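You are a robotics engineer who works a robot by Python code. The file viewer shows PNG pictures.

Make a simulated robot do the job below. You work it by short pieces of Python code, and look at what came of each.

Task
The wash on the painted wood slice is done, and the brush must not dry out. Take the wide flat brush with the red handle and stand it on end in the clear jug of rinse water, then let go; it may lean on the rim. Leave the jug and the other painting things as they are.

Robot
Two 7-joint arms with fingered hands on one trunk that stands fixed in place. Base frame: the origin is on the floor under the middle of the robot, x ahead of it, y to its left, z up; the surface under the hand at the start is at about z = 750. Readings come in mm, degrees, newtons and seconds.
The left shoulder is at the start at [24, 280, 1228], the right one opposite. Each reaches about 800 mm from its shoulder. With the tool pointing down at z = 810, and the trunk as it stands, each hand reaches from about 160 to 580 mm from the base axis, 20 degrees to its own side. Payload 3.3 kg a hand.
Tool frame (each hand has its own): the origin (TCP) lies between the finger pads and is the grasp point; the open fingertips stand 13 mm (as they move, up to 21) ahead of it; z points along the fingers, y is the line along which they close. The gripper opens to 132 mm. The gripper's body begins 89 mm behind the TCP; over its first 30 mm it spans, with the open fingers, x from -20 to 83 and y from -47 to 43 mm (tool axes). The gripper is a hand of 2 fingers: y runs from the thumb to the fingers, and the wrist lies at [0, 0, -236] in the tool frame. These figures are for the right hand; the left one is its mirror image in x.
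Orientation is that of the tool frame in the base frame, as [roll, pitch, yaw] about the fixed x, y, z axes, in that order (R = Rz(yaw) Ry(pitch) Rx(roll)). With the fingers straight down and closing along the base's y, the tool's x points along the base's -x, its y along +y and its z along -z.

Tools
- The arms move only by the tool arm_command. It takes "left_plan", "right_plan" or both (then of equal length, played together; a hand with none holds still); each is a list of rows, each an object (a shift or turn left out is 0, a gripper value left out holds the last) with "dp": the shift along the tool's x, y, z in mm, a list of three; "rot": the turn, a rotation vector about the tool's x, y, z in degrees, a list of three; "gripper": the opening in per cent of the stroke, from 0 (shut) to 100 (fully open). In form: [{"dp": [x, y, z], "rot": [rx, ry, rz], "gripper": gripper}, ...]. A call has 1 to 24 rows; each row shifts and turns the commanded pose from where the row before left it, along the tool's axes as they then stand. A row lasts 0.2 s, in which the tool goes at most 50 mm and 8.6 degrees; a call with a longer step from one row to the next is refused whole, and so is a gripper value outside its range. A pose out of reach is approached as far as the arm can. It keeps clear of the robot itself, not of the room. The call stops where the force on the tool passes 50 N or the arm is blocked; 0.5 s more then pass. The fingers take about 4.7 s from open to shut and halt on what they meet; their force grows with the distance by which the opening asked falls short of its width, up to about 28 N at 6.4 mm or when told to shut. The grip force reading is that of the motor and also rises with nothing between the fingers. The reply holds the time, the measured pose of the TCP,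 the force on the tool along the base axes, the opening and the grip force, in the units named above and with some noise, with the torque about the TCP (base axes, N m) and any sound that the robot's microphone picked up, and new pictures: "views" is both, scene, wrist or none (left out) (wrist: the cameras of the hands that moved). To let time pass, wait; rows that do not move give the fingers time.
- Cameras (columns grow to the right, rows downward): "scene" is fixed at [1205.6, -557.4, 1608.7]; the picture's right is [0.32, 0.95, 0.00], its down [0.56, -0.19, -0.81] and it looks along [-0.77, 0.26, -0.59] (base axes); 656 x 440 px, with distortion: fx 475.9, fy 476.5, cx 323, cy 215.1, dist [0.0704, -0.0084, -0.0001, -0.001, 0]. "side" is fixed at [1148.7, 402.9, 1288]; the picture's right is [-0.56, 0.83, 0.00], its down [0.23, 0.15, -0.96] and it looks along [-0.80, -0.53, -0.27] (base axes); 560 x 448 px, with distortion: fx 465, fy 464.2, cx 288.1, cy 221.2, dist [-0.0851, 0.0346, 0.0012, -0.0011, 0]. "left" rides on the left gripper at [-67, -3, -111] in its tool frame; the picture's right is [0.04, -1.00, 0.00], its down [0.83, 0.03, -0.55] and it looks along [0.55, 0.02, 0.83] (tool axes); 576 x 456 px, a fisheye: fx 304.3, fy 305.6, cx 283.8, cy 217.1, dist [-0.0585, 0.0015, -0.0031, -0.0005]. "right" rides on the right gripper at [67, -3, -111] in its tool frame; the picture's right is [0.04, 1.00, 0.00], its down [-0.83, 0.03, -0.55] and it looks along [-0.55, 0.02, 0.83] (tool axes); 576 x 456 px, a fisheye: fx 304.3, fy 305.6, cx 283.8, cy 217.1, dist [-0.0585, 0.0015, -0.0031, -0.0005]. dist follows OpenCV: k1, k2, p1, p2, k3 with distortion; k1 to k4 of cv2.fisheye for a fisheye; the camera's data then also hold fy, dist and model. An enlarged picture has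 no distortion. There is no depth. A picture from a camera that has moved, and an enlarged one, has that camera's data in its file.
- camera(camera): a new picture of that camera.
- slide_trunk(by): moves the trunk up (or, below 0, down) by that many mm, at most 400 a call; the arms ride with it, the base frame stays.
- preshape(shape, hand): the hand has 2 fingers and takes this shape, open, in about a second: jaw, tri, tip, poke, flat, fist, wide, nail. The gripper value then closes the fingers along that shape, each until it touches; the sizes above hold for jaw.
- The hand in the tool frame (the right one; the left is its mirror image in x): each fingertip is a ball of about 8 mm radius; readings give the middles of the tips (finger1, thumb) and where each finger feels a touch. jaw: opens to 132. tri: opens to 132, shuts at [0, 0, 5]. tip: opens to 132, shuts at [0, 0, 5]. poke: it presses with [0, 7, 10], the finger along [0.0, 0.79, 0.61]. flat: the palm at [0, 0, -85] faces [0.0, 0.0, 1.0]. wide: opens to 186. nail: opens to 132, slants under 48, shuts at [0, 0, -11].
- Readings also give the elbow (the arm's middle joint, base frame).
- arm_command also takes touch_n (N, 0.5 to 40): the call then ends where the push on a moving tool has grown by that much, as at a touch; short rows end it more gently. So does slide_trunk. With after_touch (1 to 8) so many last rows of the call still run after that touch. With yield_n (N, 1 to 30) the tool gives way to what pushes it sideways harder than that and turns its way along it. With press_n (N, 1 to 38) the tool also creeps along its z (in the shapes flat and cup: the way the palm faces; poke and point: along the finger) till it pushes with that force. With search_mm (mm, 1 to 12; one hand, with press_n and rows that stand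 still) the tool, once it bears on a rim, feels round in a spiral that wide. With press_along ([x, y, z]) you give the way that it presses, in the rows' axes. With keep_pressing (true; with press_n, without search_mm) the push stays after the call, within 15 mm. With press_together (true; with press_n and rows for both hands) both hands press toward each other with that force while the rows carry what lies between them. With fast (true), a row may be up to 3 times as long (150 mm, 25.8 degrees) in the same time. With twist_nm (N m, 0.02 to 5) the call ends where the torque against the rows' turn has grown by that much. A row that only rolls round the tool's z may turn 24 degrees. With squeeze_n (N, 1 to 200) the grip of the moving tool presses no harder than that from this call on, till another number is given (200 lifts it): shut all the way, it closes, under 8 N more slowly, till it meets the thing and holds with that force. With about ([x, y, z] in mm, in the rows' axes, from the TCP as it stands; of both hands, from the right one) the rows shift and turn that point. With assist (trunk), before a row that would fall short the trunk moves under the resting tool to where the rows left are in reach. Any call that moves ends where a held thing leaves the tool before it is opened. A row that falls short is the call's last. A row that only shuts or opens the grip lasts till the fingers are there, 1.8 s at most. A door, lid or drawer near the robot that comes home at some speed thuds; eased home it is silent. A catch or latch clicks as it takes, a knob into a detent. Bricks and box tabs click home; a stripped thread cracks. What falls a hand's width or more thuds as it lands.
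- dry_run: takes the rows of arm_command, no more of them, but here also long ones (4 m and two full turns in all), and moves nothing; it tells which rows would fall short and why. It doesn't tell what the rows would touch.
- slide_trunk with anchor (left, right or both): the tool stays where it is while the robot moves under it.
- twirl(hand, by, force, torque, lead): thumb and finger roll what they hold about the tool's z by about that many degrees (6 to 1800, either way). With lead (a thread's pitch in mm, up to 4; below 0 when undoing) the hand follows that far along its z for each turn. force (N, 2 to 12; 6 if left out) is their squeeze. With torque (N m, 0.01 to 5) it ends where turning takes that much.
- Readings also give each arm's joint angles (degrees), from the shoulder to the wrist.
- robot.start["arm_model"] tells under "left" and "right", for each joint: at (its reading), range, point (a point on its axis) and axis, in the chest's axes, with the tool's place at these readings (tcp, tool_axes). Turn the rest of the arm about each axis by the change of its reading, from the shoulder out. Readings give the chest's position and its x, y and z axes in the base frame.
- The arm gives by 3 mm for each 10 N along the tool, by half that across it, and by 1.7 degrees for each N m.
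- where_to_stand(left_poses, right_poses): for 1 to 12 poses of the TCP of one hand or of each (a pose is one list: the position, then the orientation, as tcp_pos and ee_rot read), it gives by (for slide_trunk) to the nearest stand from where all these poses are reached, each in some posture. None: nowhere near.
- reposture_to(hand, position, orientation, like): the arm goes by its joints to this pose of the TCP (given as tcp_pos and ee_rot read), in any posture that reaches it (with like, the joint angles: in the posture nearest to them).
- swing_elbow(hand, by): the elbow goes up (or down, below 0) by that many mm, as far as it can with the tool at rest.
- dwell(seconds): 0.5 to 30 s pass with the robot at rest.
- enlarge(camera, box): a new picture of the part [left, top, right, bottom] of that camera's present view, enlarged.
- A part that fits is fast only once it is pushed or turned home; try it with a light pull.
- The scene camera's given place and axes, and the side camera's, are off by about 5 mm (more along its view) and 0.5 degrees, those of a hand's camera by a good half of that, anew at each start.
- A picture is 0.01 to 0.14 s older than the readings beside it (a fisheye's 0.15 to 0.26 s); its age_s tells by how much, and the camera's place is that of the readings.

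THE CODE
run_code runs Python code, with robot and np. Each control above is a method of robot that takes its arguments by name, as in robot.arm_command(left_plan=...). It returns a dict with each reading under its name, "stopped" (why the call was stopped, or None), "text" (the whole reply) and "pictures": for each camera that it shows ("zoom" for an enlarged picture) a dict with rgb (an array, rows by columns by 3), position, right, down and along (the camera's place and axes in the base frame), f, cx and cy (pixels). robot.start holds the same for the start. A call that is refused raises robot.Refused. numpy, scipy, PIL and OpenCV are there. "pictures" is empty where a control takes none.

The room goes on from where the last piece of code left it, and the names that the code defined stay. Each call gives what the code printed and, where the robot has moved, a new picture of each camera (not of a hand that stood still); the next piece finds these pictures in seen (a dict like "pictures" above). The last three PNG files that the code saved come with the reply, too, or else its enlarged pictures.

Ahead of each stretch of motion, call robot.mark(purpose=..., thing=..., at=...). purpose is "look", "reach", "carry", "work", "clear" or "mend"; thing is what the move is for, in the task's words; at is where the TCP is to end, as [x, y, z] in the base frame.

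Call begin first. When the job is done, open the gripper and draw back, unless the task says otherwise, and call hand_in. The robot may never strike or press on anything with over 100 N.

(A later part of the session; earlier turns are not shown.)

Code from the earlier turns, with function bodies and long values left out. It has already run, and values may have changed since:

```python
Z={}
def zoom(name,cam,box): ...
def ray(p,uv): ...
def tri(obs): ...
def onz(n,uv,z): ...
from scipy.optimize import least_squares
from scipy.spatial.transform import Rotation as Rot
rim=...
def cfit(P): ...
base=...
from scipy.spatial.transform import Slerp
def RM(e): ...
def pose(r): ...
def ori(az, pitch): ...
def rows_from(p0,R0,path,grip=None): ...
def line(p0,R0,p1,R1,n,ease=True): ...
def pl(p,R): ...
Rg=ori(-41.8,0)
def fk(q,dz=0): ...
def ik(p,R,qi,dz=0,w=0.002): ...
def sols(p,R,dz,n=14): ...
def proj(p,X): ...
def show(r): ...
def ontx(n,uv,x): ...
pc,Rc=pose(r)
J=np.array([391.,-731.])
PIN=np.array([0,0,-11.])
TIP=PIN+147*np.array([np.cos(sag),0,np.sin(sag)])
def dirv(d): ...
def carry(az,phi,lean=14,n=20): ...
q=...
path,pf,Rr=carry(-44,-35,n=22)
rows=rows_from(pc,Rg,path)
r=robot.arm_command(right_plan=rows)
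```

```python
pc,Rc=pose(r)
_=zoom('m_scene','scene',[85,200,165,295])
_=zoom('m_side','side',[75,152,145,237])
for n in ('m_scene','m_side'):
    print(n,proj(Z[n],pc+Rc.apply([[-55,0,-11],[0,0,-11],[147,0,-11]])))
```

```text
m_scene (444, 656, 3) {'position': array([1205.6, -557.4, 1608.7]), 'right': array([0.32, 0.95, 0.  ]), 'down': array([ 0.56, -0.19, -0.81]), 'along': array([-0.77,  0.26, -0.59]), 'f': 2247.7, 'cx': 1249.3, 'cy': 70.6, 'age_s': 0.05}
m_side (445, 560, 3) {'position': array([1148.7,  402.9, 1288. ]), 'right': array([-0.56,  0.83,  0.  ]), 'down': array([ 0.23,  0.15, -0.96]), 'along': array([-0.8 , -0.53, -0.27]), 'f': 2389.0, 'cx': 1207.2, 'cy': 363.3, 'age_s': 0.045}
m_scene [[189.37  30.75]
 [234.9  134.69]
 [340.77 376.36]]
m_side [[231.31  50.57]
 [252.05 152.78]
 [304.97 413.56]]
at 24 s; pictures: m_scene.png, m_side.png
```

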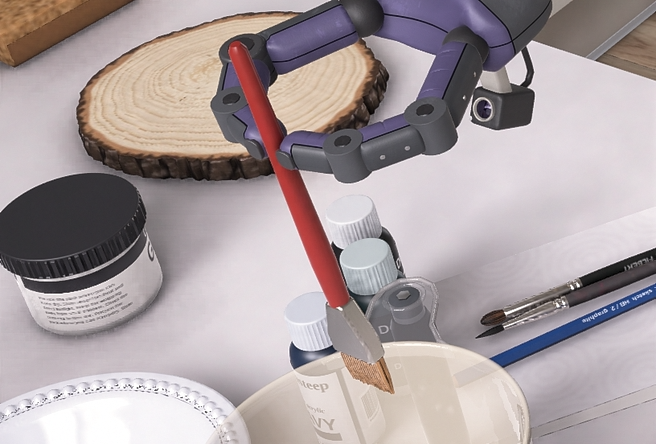

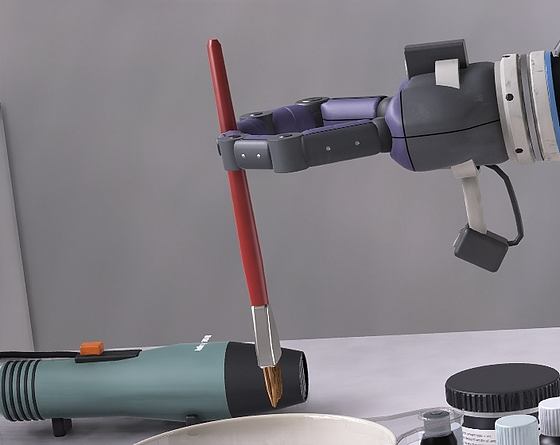

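```python
camof=lambda n:'scene' if n in('b_scene','j_scene','m_scene','t3','s4') or 'scene' in n else 'side' if n=='s2' or 'side' in n else 'right'
idx={'scene':0,'side':6,'right':12}
def corr(n,x):
    p=dict(Z[n]);k=idx[camof(n)];B=np.c_[p['right'],p['down'],p['along']]
    p['position']=p['position']+B@x[k:k+3];B=B@Rot.from_rotvec(np.radians(x[k+3:k+6])).as_matrix()
    p['right'],p['down'],p['along']=B.T;return p
def pj(p,X):
    X=np.atleast_2d(X)-p['position'];return np.c_[X@p['right'],X@p['down']]/(X@p['along'])[:,None]*p['f']+[p['cx'],p['cy']]
def W(p,e,l): return np.array(p)+RM(e).apply(l)
H1=([463.3,-339.3,876.4],[179.8,-.2,138.2]);H2=([457.6,-339.7,778.9],[-179.8,0,138.2]);H3=([461.4,-341.5,797.3],[-179.8,0,138.1])
known=[('m_scene',(277,146),pc+Rc.apply(PIN),1.5),('m_side',(231,143),pc+Rc.apply(PIN),1.5),
('t3',(497,284),W(*H1,[.2,74.3,5.5]),1.5),('t3',(103,165),W(*H1,[.7,-73.9,4.9]),1.5),('s4',(346,289),W(*H3,PIN),1.5),('s2',(173,233),W(*H3,PIN),2),
('h2',(219,452),W(*H2,[.1,-10.3,-11.2]),.7),('h2',(348,460),W(*H2,[-.4,10.7,-11]),.7),('t1',(318,310),W(*H1,[.7,-73.9,4.9]),1.5),('t2',(252,295),W(*H1,[.2,74.3,5.5]),1.5)]
free=[[('b_scene',(236,384)),('b_side',(41,273)),('b_right',(61,492)),('h1',(278,359))],[('b_scene',(372,151)),('b_side',(386,233)),('b_right',(336,249))],[('b_scene',(416,78)),('b_side',(511,219)),('b_right',(457,139))],
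[('j_scene',(350,67)),('j_side',(405,93)),('j_right',(302,202))],[('m_scene',(373,383)),('m_side',(274,402))],[('m_scene',(235,44)),('m_side',(213,40))],[('j_scene',(278,76)),('j_side',(483,95))][:0]+[('b_scene',(123,285)),('h1',(117,329)),('b_side',(79,172))]]
def res(x):
    o=[]
    for k,s in((0,1),(6,1),(12,.55)): o+=list(x[k:k+6]/(s*np.array([5,5,9,.5,.5,.5])))
    def e(n,uv,X,s):
        p=corr(n,x);return list((pj(p,X)[0]-uv)/p['f']*((X-p['position'])@p['along'])/s)
    for n,uv,X,s in known:o+=e(n,uv,X,s)
    for i,ob in enumerate(free):
        for n,uv in ob:o+=e(n,uv,x[23+3*i:26+3*i],1.)
    for D,z,rad in((rim,x[20],x[21]),(base,751.5,x[22])):
        for n,v in D.items():
            for uv in v:
                a,d=ray(corr(n,x),uv);P=a+d*(z-a[2])/d[2];o.append((np.linalg.norm(P[:2]-x[18:20])-rad)/(3 if 'side' in n else 1.5))
    return o
x0=np.r_[np.zeros(18),391,-730,868,74,62,np.concatenate([tri(o)[0] for o in free])]
S=least_squares(res,x0);X=S.x
print(X[:18].reshape(3,6),'jug',X[18:23],X[23:].reshape(-1,3),np.std(S.fun),sep='\n')
print('tip,end in tool',Rc.inv().apply(X[35:41].reshape(2,3)-pc))
```

```text
[[ -2.74  -2.65 -10.17  -0.07  -0.54   0.38]
 [ -2.65  -0.04   1.37  -0.24   0.48  -0.05]
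 [ -2.98   0.24   3.95   0.1    0.11   0.02]]
jug
[ 391.24 -726.31  871.54   74.13   60.58]
[[ 501.12 -377.31  756.04]
 [ 393.24 -280.15  756.22]
 [ 352.11 -243.83  754.87]
 [ 284.08 -705.47  869.56]
 [ 382.35 -713.97  902.59]
 [ 390.89 -720.94 1100.78]
 [ 447.75 -410.39  771.57]]
0.6580937599762723
tip,end in tool [[144.59   0.19  -5.7 ]
 [-53.82  -0.09 -11.3 ]]
at 24 s; pictures: none, as the robot has not moved
```

```python
J=np.array([391.2,-726.8]);TIP=np.array([145.3,0,-6.]);RIMZ=871.;FLOOR=754.
def final(az,phi,lean):
    L=dirv(az+180+phi)
    Rr=Rot.from_rotvec(np.cross([0,0,1],L)*np.radians(lean))*ori(az,88)
    tip=np.r_[J,FLOOR]+(67.5-(RIMZ-FLOOR)*np.tan(np.radians(lean)))*L
    return tip-Rr.apply(TIP),Rr,L
def descent(pf,Rr,L,n=14):
    t0=pc+Rc.apply(TIP);t1=pf+Rr.apply(TIP)-5*L+[0,0,10]
    return [(t-R.apply(TIP),R) for t,R in line(t0,Rc,t1,Rr,n)]
for az,phi in ((-44,-30),(-50,-20),(-55,-15),(-60,-10),(-65,-10)):
    pf,Rr,L=final(az,phi,15)
    path=descent(pf,Rr,L)
    rows=rows_from(pc,Rc,path+[(pf,Rr),(pf+Rr.apply([0,0,-30])+[0,0,15],Rr),(pf+Rr.apply([0,0,-70])+[0,0,50],Rr),(pf+Rr.apply([0,0,-100])+[0,0,90],Rr)])
    print(az,phi,pf.round(),robot.dry_run(right_plan=rows)['text'].split('\n')[0])
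    print('   thumb underside',(pf+Rr.apply([[11,-35,-19],[12,-57,-49],[12,-35,-90]])).round().tolist(),'cam',(pf+Rr.apply([88,-3,-111])).round(),'wrist',(pf+Rr.apply([0,0,-236])).round())
```

```text
-44 -30 [ 379. -663.  897.] every row is in reach
   thumb underside [[341.0, -678.0, 887.0], [305.0, -673.0, 883.0], [291.0, -630.0, 872.0]] cam [ 302. -610.  790.] wrist [ 210. -504.  852.]
-50 -20 [ 373. -666.  897.] every row is in reach
   thumb underside [[335.0, -676.0, 885.0], [299.0, -668.0, 880.0], [290.0, -623.0, 869.0]] cam [ 306. -604.  788.] wrist [ 223. -490.  847.]
-55 -15 [ 372. -666.  897.] every row is in reach
   thumb underside [[333.0, -673.0, 884.0], [298.0, -662.0, 878.0], [293.0, -617.0, 868.0]] cam [ 313. -599.  787.] wrist [ 239. -478.  846.]
-60 -10 [ 371. -667.  897.] every row is in reach
   thumb underside [[332.0, -670.0, 884.0], [299.0, -656.0, 877.0], [298.0, -611.0, 867.0]] cam [ 321. -594.  787.] wrist [ 255. -468.  845.]
-65 -10 [ 377. -665.  897.] every row is in reach
   thumb underside [[338.0, -666.0, 884.0], [305.0, -648.0, 877.0], [308.0, -603.0, 867.0]] cam [ 332. -588.  787.] wrist [ 279. -457.  845.]
at 24 s; pictures: scene, side
```

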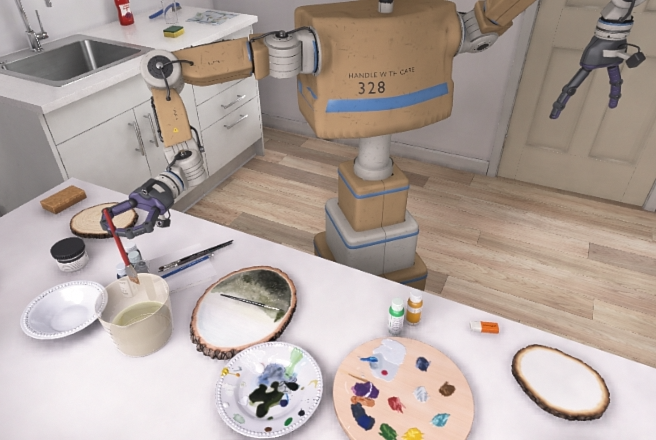

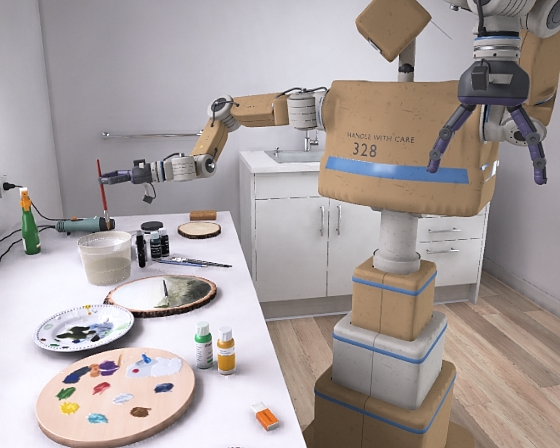

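```python
pf,Rr,L=final(-57,-10,15)
path=descent(pf,Rr,L,16);rows=rows_from(pc,Rc,path)
t=robot.dry_run(right_plan=rows)['text'];print(t)
if t.startswith('every'):
    robot.mark(purpose='carry',thing='wide flat brush with the red handle',at=pf.tolist())
    r=robot.arm_command(right_plan=rows);show(r);print(pl(*path[-1]))
    pc,Rc=pose(r);print(np.degrees((Rc*Rr.inv()).as_rotvec()))
    _=zoom('n_scene','scene',[90,240,210,365])
    _=zoom('n_side','side',[70,195,190,295])
    _=zoom('n_right','right',[150,0,430,260])
```

```text
every row is in reach
right fingertips at the last pose, as now bent (base frame): [[372.0, -657.0, 904.0], [355.0, -667.0, 905.0]]
stopped None
clock: 27.1
right_tcp_pos: [370.3, -670.8, 905.7]
right_ee_rot: [-10.7, 77.2, -68.0]
right_contact_force: [-0.2, -0.2, 0.5]
right_wrist_torque: [-0.05, 0.03, 0.0]
right_gripper_width: 4.0
right_finger_force: 7.7
right_shape: nail
right_fingertips: [[-0.6, 8.9, -10.2], [0.5, -10.9, -11.9]]
right_touch: [[0.0, 4.3, -10.9], [0.1, -4.3, -12.1]]
right_joint angles: [5.9, 35.2, -40.1, 55.5, 82.5, -18.3, -40.1]
right_elbow: [67.1, -428.3, 983.6]
right joints allow a turn about the tool's z of: [330.0, -130.0]
[370.24742327466396, -672.5203345274645, 906.882159870147, -11.494060975119334, 76.9650940554544, -68.539684797603]
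[ 0.28 -0.08 -0.23]
n_scene (444, 656, 3) {'position': array([1205.6, -557.4, 1608.7]), 'right': array([0.32, 0.95, 0.  ]), 'down': array([ 0.56, -0.19, -0.81]), 'along': array([-0.77,  0.26, -0.59]), 'f': 1707.7, 'cx': 939.2, 'cy': -87.9, 'age_s': 0.047}
n_side (445, 560, 3) {'position': array([1148.7,  402.9, 1288. ]), 'right': array([-0.56,  0.83,  0.  ]), 'down': array([ 0.23,  0.15, -0.96]), 'along': array([-0.8 , -0.53, -0.27]), 'f': 2030.9, 'cx': 979.6, 'cy': 117.1, 'age_s': 0.042}
n_right (576, 576, 3) {'position': array([ 315.8, -595.1,  817.1]), 'right': array([ 0.84,  0.53, -0.08]), 'down': array([-0.33,  0.64,  0.69]), 'along': array([ 0.42, -0.55,  0.72]), 'f': 430.4, 'cx': 271.2, 'cy': 479.3, 'age_s': 0.218}
at 27 s; pictures: scene, right, side, n_scene.png, n_side.png, n_right.png
```

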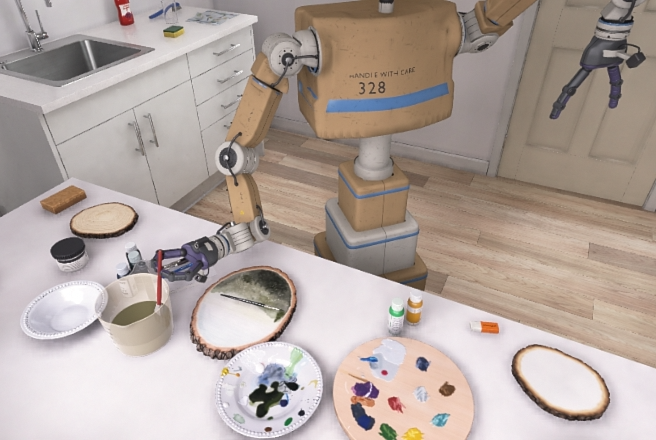

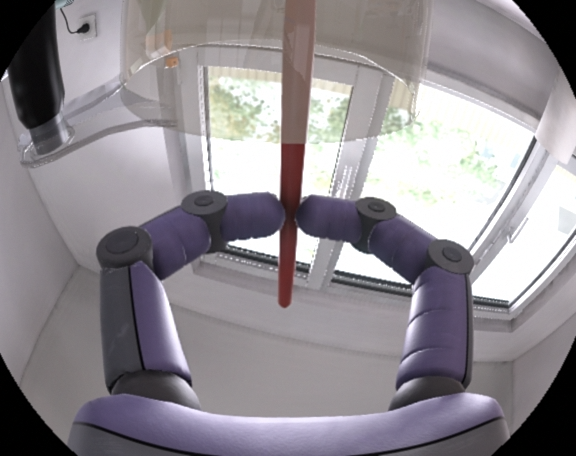

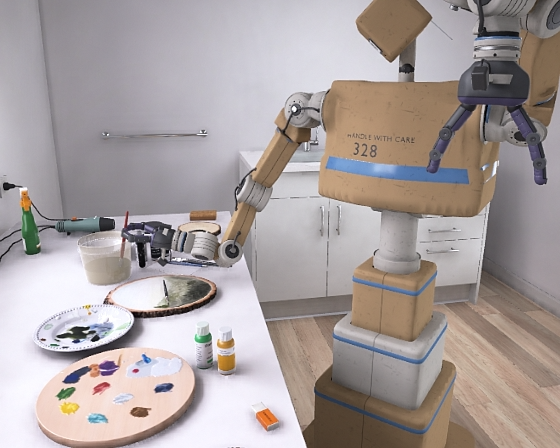

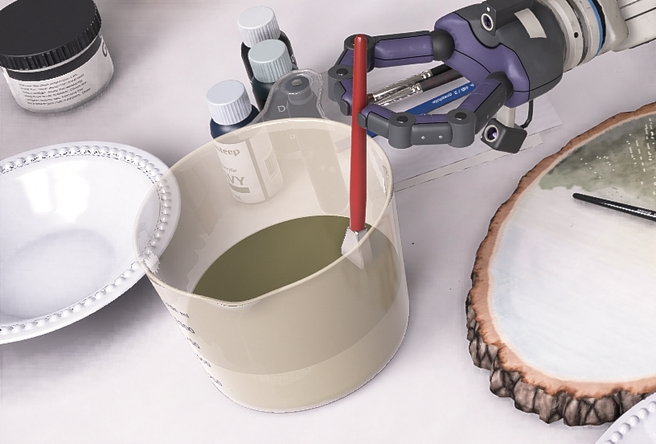

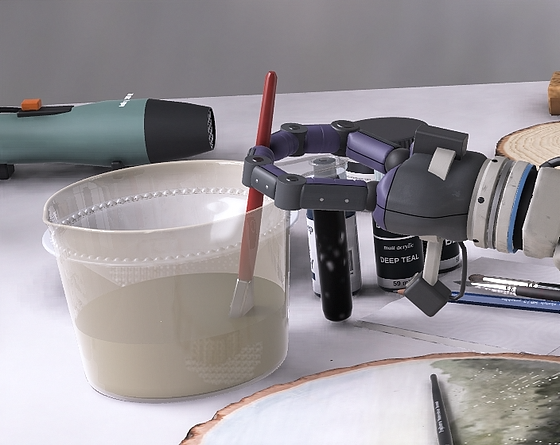

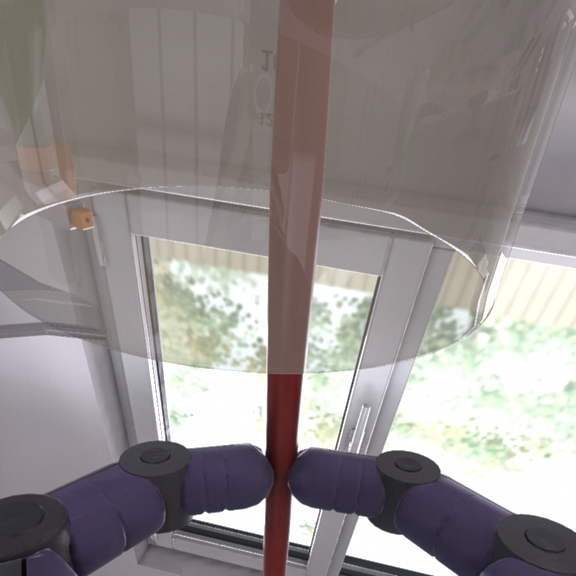

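```python
pts=[(20,217),(80,195),(150,187),(230,187),(350,202),(440,237),(480,270),(490,310),(440,355),(360,372),(240,372),(150,357),(60,322),(5,275)]
pr_=corr('n_right',X)
for z in (868,870,872,874):
    P=[]
    for uv in pts:
        o,d=ray(pr_,uv);P.append(o+d*(z-o[2])/d[2])
    c,s=cfit(P);pin=pc+Rc.apply(PIN);tp=pc+Rc.apply(TIP);b=pin+(tp-pin)*(z-pin[2])/(tp[2]-pin[2])
    print(z,c,s,'axis to outer rim',(c[2]-np.linalg.norm(b[:2]-c[:2])).round(1))
print(pin,tp)
```

```text
868 [ 393.4  -725.57   73.74] 1.4 axis to outer rim 13.0
870 [ 396.7  -730.89   76.83] 1.4 axis to outer rim 9.3
872 [ 399.99 -736.22   79.93] 1.5 axis to outer rim 5.7
874 [ 403.29 -741.54   83.02] 1.5 axis to outer rim 2.0
[ 364.46 -661.79  903.31] [ 379.17 -695.73  762.7 ]
at 27 s; pictures: none, as the robot has not moved
```

```python
d=Rc.inv().apply(2.0*L+[0,0,-11.5])
r=robot.arm_command(right_plan=[{'dp':(d/10).tolist()}]*10,touch_n=1.5);show(r)
pc,Rc=pose(r);print(pc+Rc.apply(TIP))
_=zoom('n_scene','scene',[90,240,210,365])
_=zoom('n_side','side',[70,195,190,295])
_=zoom('n_right','right',[150,0,430,260])
```

```text
stopped stopped in row 10 (right hand): the force on the tool changed by as much as was asked; the commanded pose now lies on the row's line, as far along as the tool got
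clock: 29.8
right_tcp_pos: [370.1, -668.1, 896.4]
right_ee_rot: [-10.8, 77.2, -68.0]
right_contact_force: [-0.2, 0.6, 1.6]
right_wrist_torque: [0.0, -0.01, -0.04]
right_gripper_width: 4.0
right_finger_force: 8.3
right_shape: nail
right_fingertips: [[-0.6, 8.9, -10.2], [0.5, -10.9, -11.9]]
right_touch: [[0.4, 4.8, -11.0], [-0.9, -4.6, -12.0]]
right_joint angles: [2.8, 28.0, -22.5, 56.5, 74.4, -4.0, -45.7]
right_elbow: [54.9, -409.2, 967.4]
right joints allow a turn about the tool's z of: [330.0, -130.0]
stopped in row 10 (right hand): the force on the tool changed by as much as was asked; the commanded pose now lies on the row's line, as far along as the tool got
[ 378.96 -693.04  753.41]
n_scene (444, 656, 3) {'position': array([1205.6, -557.4, 1608.7]), 'right': array([0.32, 0.95, 0.  ]), 'down': array([ 0.56, -0.19, -0.81]), 'along': array([-0.77,  0.26, -0.59]), 'f': 1707.7, 'cx': 939.2, 'cy': -87.9, 'age_s': 0.019}
n_side (445, 560, 3) {'position': array([1148.7,  402.9, 1288. ]), 'right': array([-0.56,  0.83,  0.  ]), 'down': array([ 0.23,  0.15, -0.96]), 'along': array([-0.8 , -0.53, -0.27]), 'f': 2030.9, 'cx': 979.6, 'cy': 117.1, 'age_s': 0.047}
n_right (576, 576, 3) {'position': array([ 314. , -593.4,  807.5]), 'right': array([ 0.84,  0.53, -0.08]), 'down': array([-0.34,  0.64,  0.69]), 'along': array([ 0.42, -0.55,  0.72]), 'f': 430.4, 'cx': 271.2, 'cy': 479.3, 'age_s': 0.224}
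at 30 s; pictures: scene, right, side, n_scene.png, n_side.png, n_right.png
```

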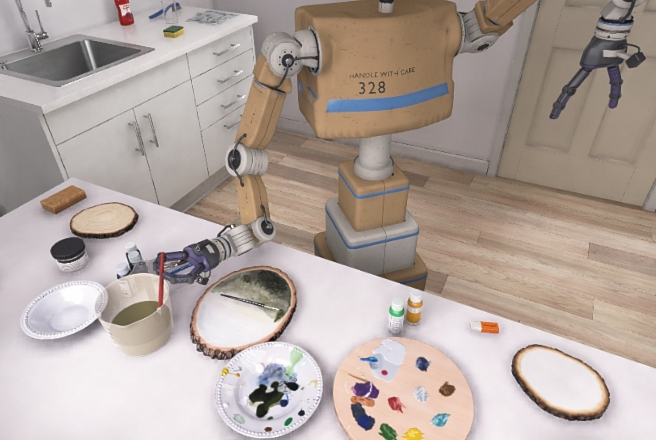

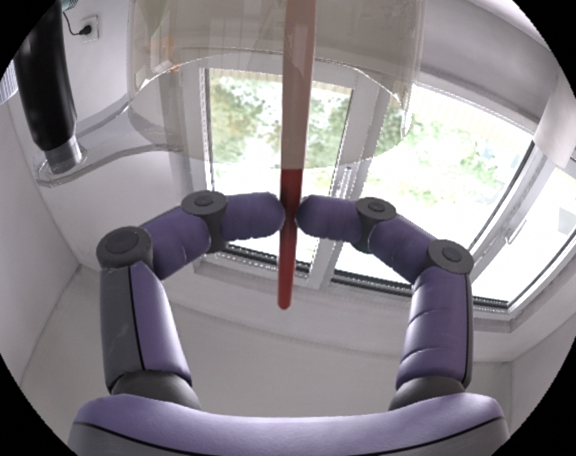

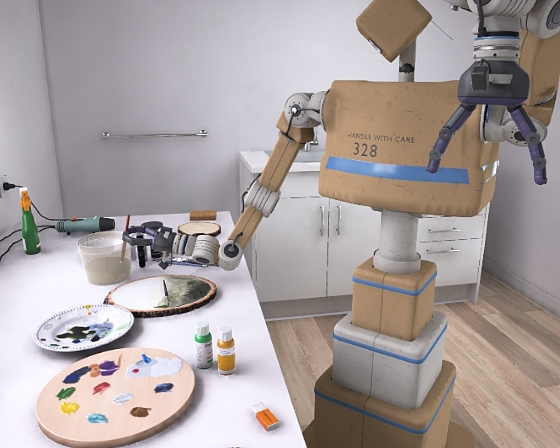

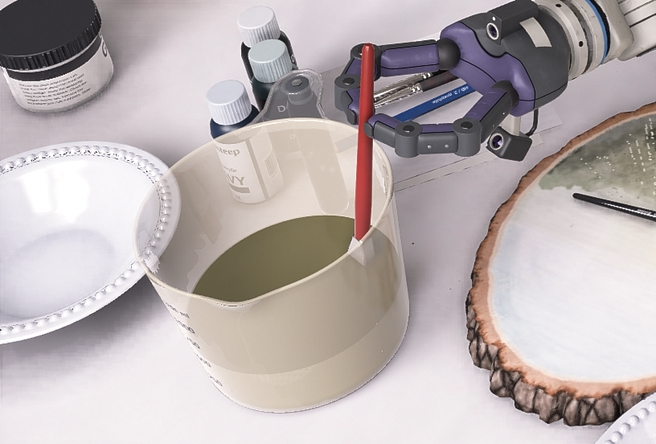

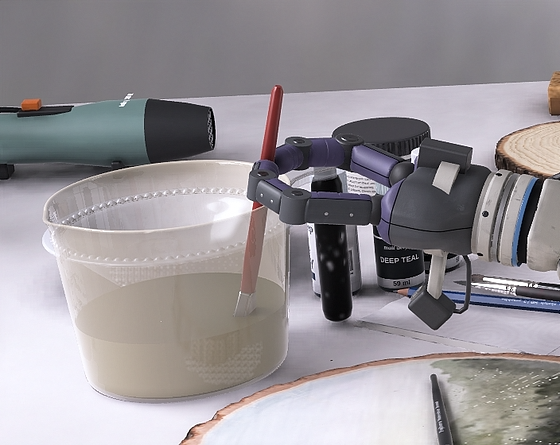

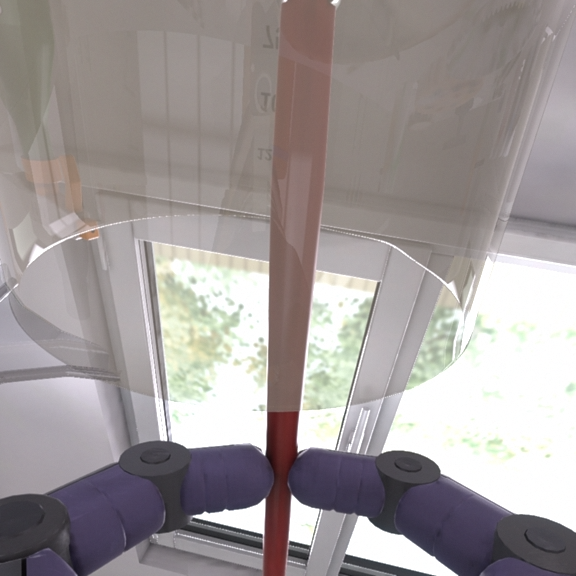

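```python
pend=pc+Rc.apply([0,0,-85])+[0,0,125]
robot.mark(purpose='clear',thing='wide flat brush with the red handle',at=pend.tolist())
r=robot.arm_command(right_plan=[{'gripper':26},{}]);show(r)
_=zoom('n_scene','scene',[90,240,210,365])
_=zoom('n_side','side',[70,195,190,295])
_=zoom('n_right','right',[130,40,450,340])
```

```text
stopped None
clock: 31.4
right_tcp_pos: [368.7, -669.3, 895.7]
right_ee_rot: [-10.8, 77.2, -68.0]
right_contact_force: [0.2, -0.3, 0.6]
right_mean force: [-0.09, -0.14, 0.48]
right_wrist_torque: [0.0, -0.02, -0.02]
right_gripper_width: 33.4
right_finger_force: 0.0
right_shape: nail
right_fingertips: [[-0.2, 25.0, -10.9], [-0.2, -26.0, -11.3]]
right_joint angles: [2.9, 28.1, -22.5, 56.3, 74.3, -3.9, -45.5]
right_elbow: [54.9, -409.2, 967.4]
right joints allow a turn about the tool's z of: [330.0, -130.0]
n_scene (444, 656, 3) {'position': array([1205.6, -557.4, 1608.7]), 'right': array([0.32, 0.95, 0.  ]), 'down': array([ 0.56, -0.19, -0.81]), 'along': array([-0.77,  0.26, -0.59]), 'f': 1707.7, 'cx': 939.2, 'cy': -87.9, 'age_s': 0.02}
n_side (445, 560, 3) {'position': array([1148.7,  402.9, 1288. ]), 'right': array([-0.56,  0.83,  0.  ]), 'down': array([ 0.23,  0.15, -0.96]), 'along': array([-0.8 , -0.53, -0.27]), 'f': 2030.9, 'cx': 979.6, 'cy': 117.1, 'age_s': 0.049}
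n_right (576, 576, 3) {'position': array([ 313.5, -593. ,  807.8]), 'right': array([ 0.84,  0.53, -0.08]), 'down': array([-0.34,  0.64,  0.69]), 'along': array([ 0.42, -0.55,  0.72]), 'f': 404.0, 'cx': 272.7, 'cy': 348.1, 'age_s': 0.225}
at 31 s; pictures: scene, right, side, n_scene.png, n_side.png, n_right.png
```

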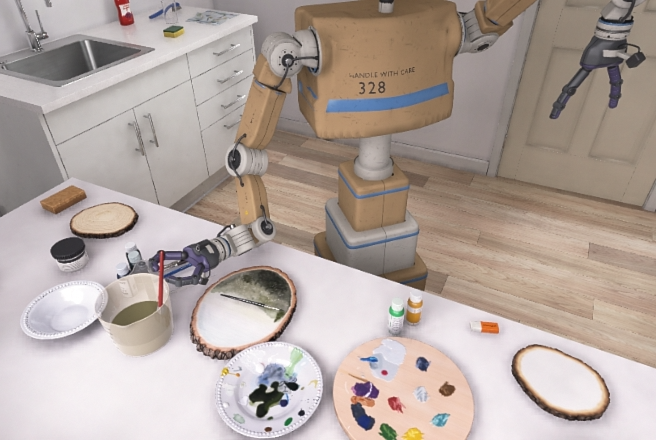

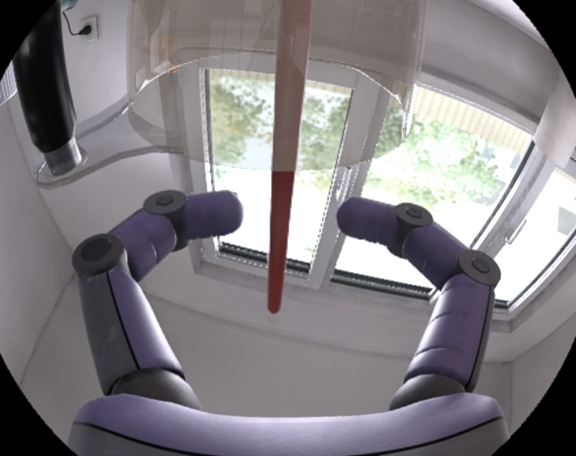

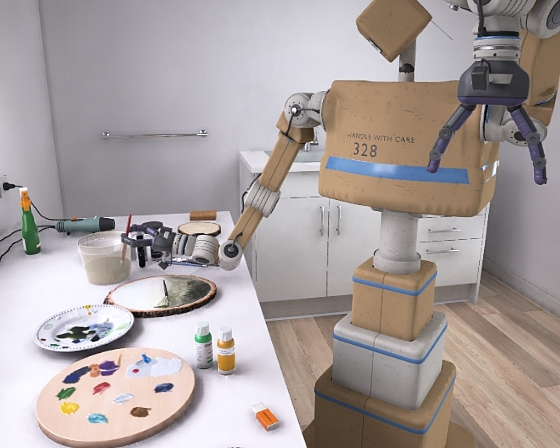

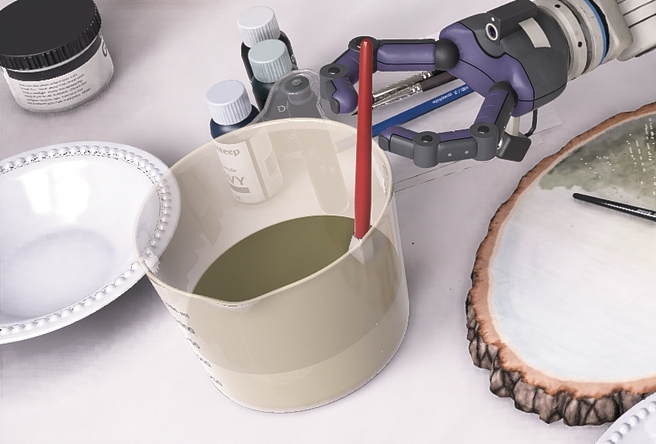

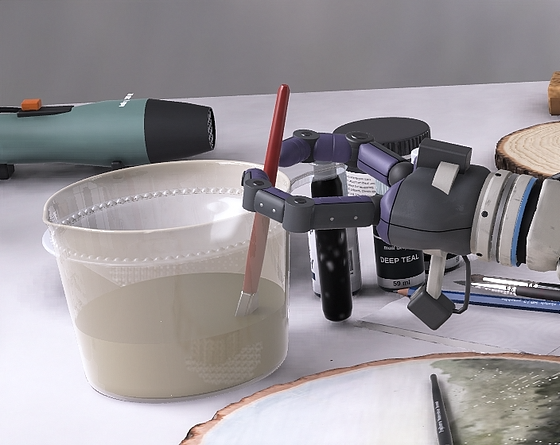

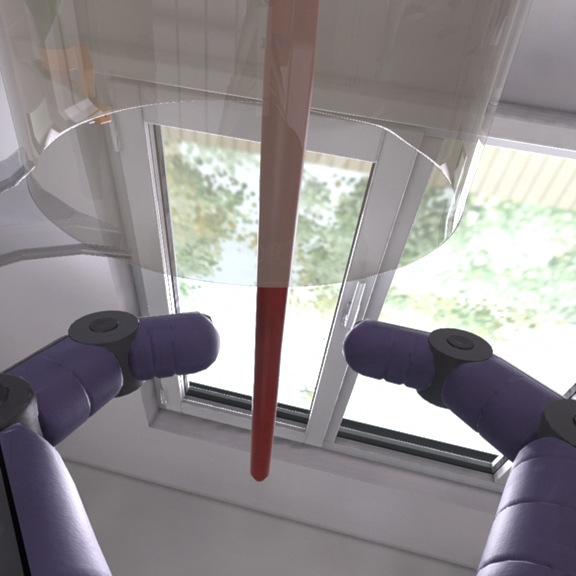

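```python
pc,Rc=pose(r);back=-dirv(-57)
pend=pc+100*back+[0,0,90];c=pc+65*back+[0,0,15];path=[]
for s in np.arange(1,15)/14:
    t=.4*s+.6*(3*s*s-2*s**3);path.append(((1-t)**2*pc+2*t*(1-t)*c+t*t*pend,Rc))
rows=rows_from(pc,Rc,path,100)
t=robot.dry_run(right_plan=rows)['text'];print(t)
if t.startswith('every'):
    robot.mark(purpose='clear',thing='wide flat brush with the red handle',at=pend.tolist())
    r=robot.arm_command(right_plan=rows);show(r)
    _=zoom('n_scene','scene',[90,240,210,365])
    _=zoom('n_side','side',[70,195,190,295])
    _=zoom('all_scene2','scene',[0,170,420,440])
```

```text
every row is in reach
right fingertips at the last pose, as now bent (base frame): [[331.0, -563.0, 983.0], [288.0, -591.0, 985.0]]
stopped None
clock: 34.7
right_tcp_pos: [315.7, -584.1, 985.8]
right_ee_rot: [-10.9, 77.3, -68.2]
right_contact_force: [-0.7, 0.5, -0.3]
right_wrist_torque: [0.01, 0.0, -0.01]
right_gripper_width: 131.4
right_finger_force: 0.1
right_shape: nail
right_fingertips: [[-0.5, 74.2, 5.4], [-0.5, -74.4, 4.4]]
right_joint angles: [-19.1, 16.9, -5.2, 110.0, 68.5, 0.5, -85.1]
right_elbow: [-43.7, -361.0, 954.3]
right joints allow a turn about the tool's z of: [270.0, -90.0]
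n_scene (444, 656, 3) {'position': array([1205.6, -557.4, 1608.7]), 'right': array([0.32, 0.95, 0.  ]), 'down': array([ 0.56, -0.19, -0.81]), 'along': array([-0.77,  0.26, -0.59]), 'f': 1707.7, 'cx': 939.2, 'cy': -87.9, 'age_s': 0.05}
n_side (445, 560, 3) {'position': array([1148.7,  402.9, 1288. ]), 'right': array([-0.56,  0.83,  0.  ]), 'down': array([ 0.23,  0.15, -0.96]), 'along': array([-0.8 , -0.53, -0.27]), 'f': 2030.9, 'cx': 979.6, 'cy': 117.1, 'age_s': 0.045}
all_scene2 (444, 656, 3) {'position': array([1205.6, -557.4, 1608.7]), 'right': array([0.32, 0.95, 0.  ]), 'down': array([ 0.56, -0.19, -0.81]), 'along': array([-0.77,  0.26, -0.59]), 'f': 761.6, 'cx': 501.1, 'cy': 88.0, 'age_s': 0.05}
at 35 s; pictures: scene, right, side, n_scene.png, n_side.png, all_scene2.png
```

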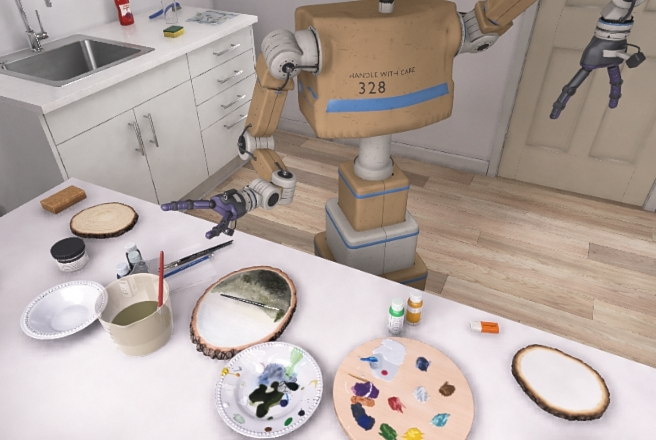

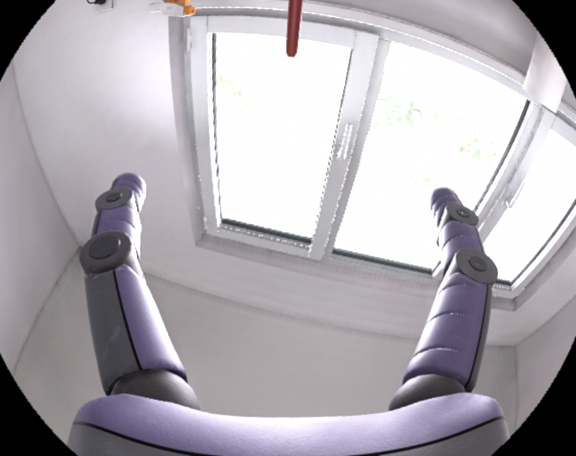

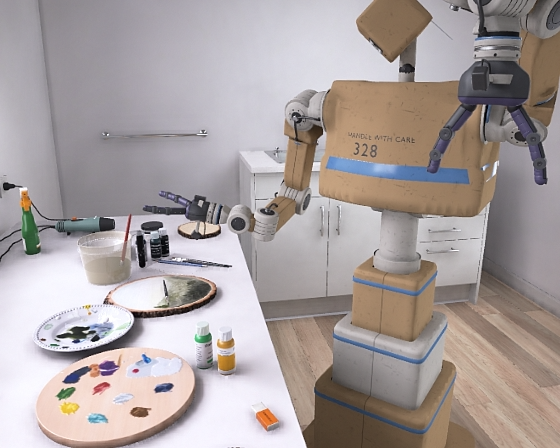

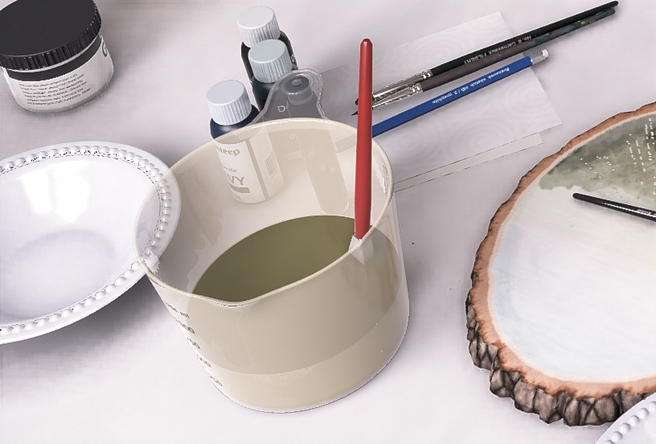

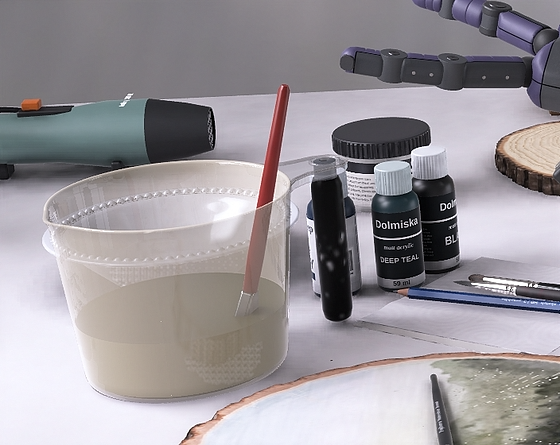

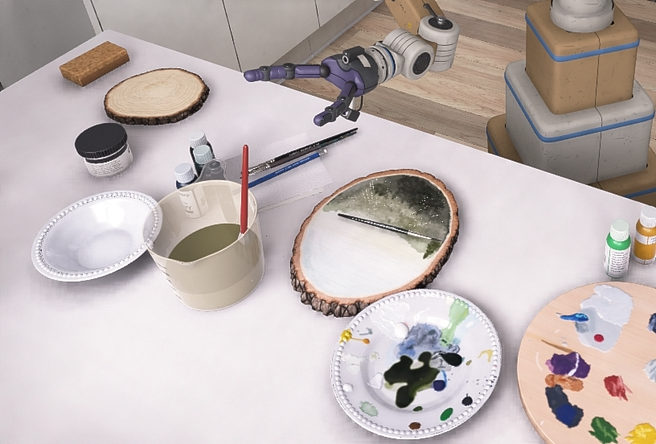

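Request:
hand_in()

```text
Handed in.
```

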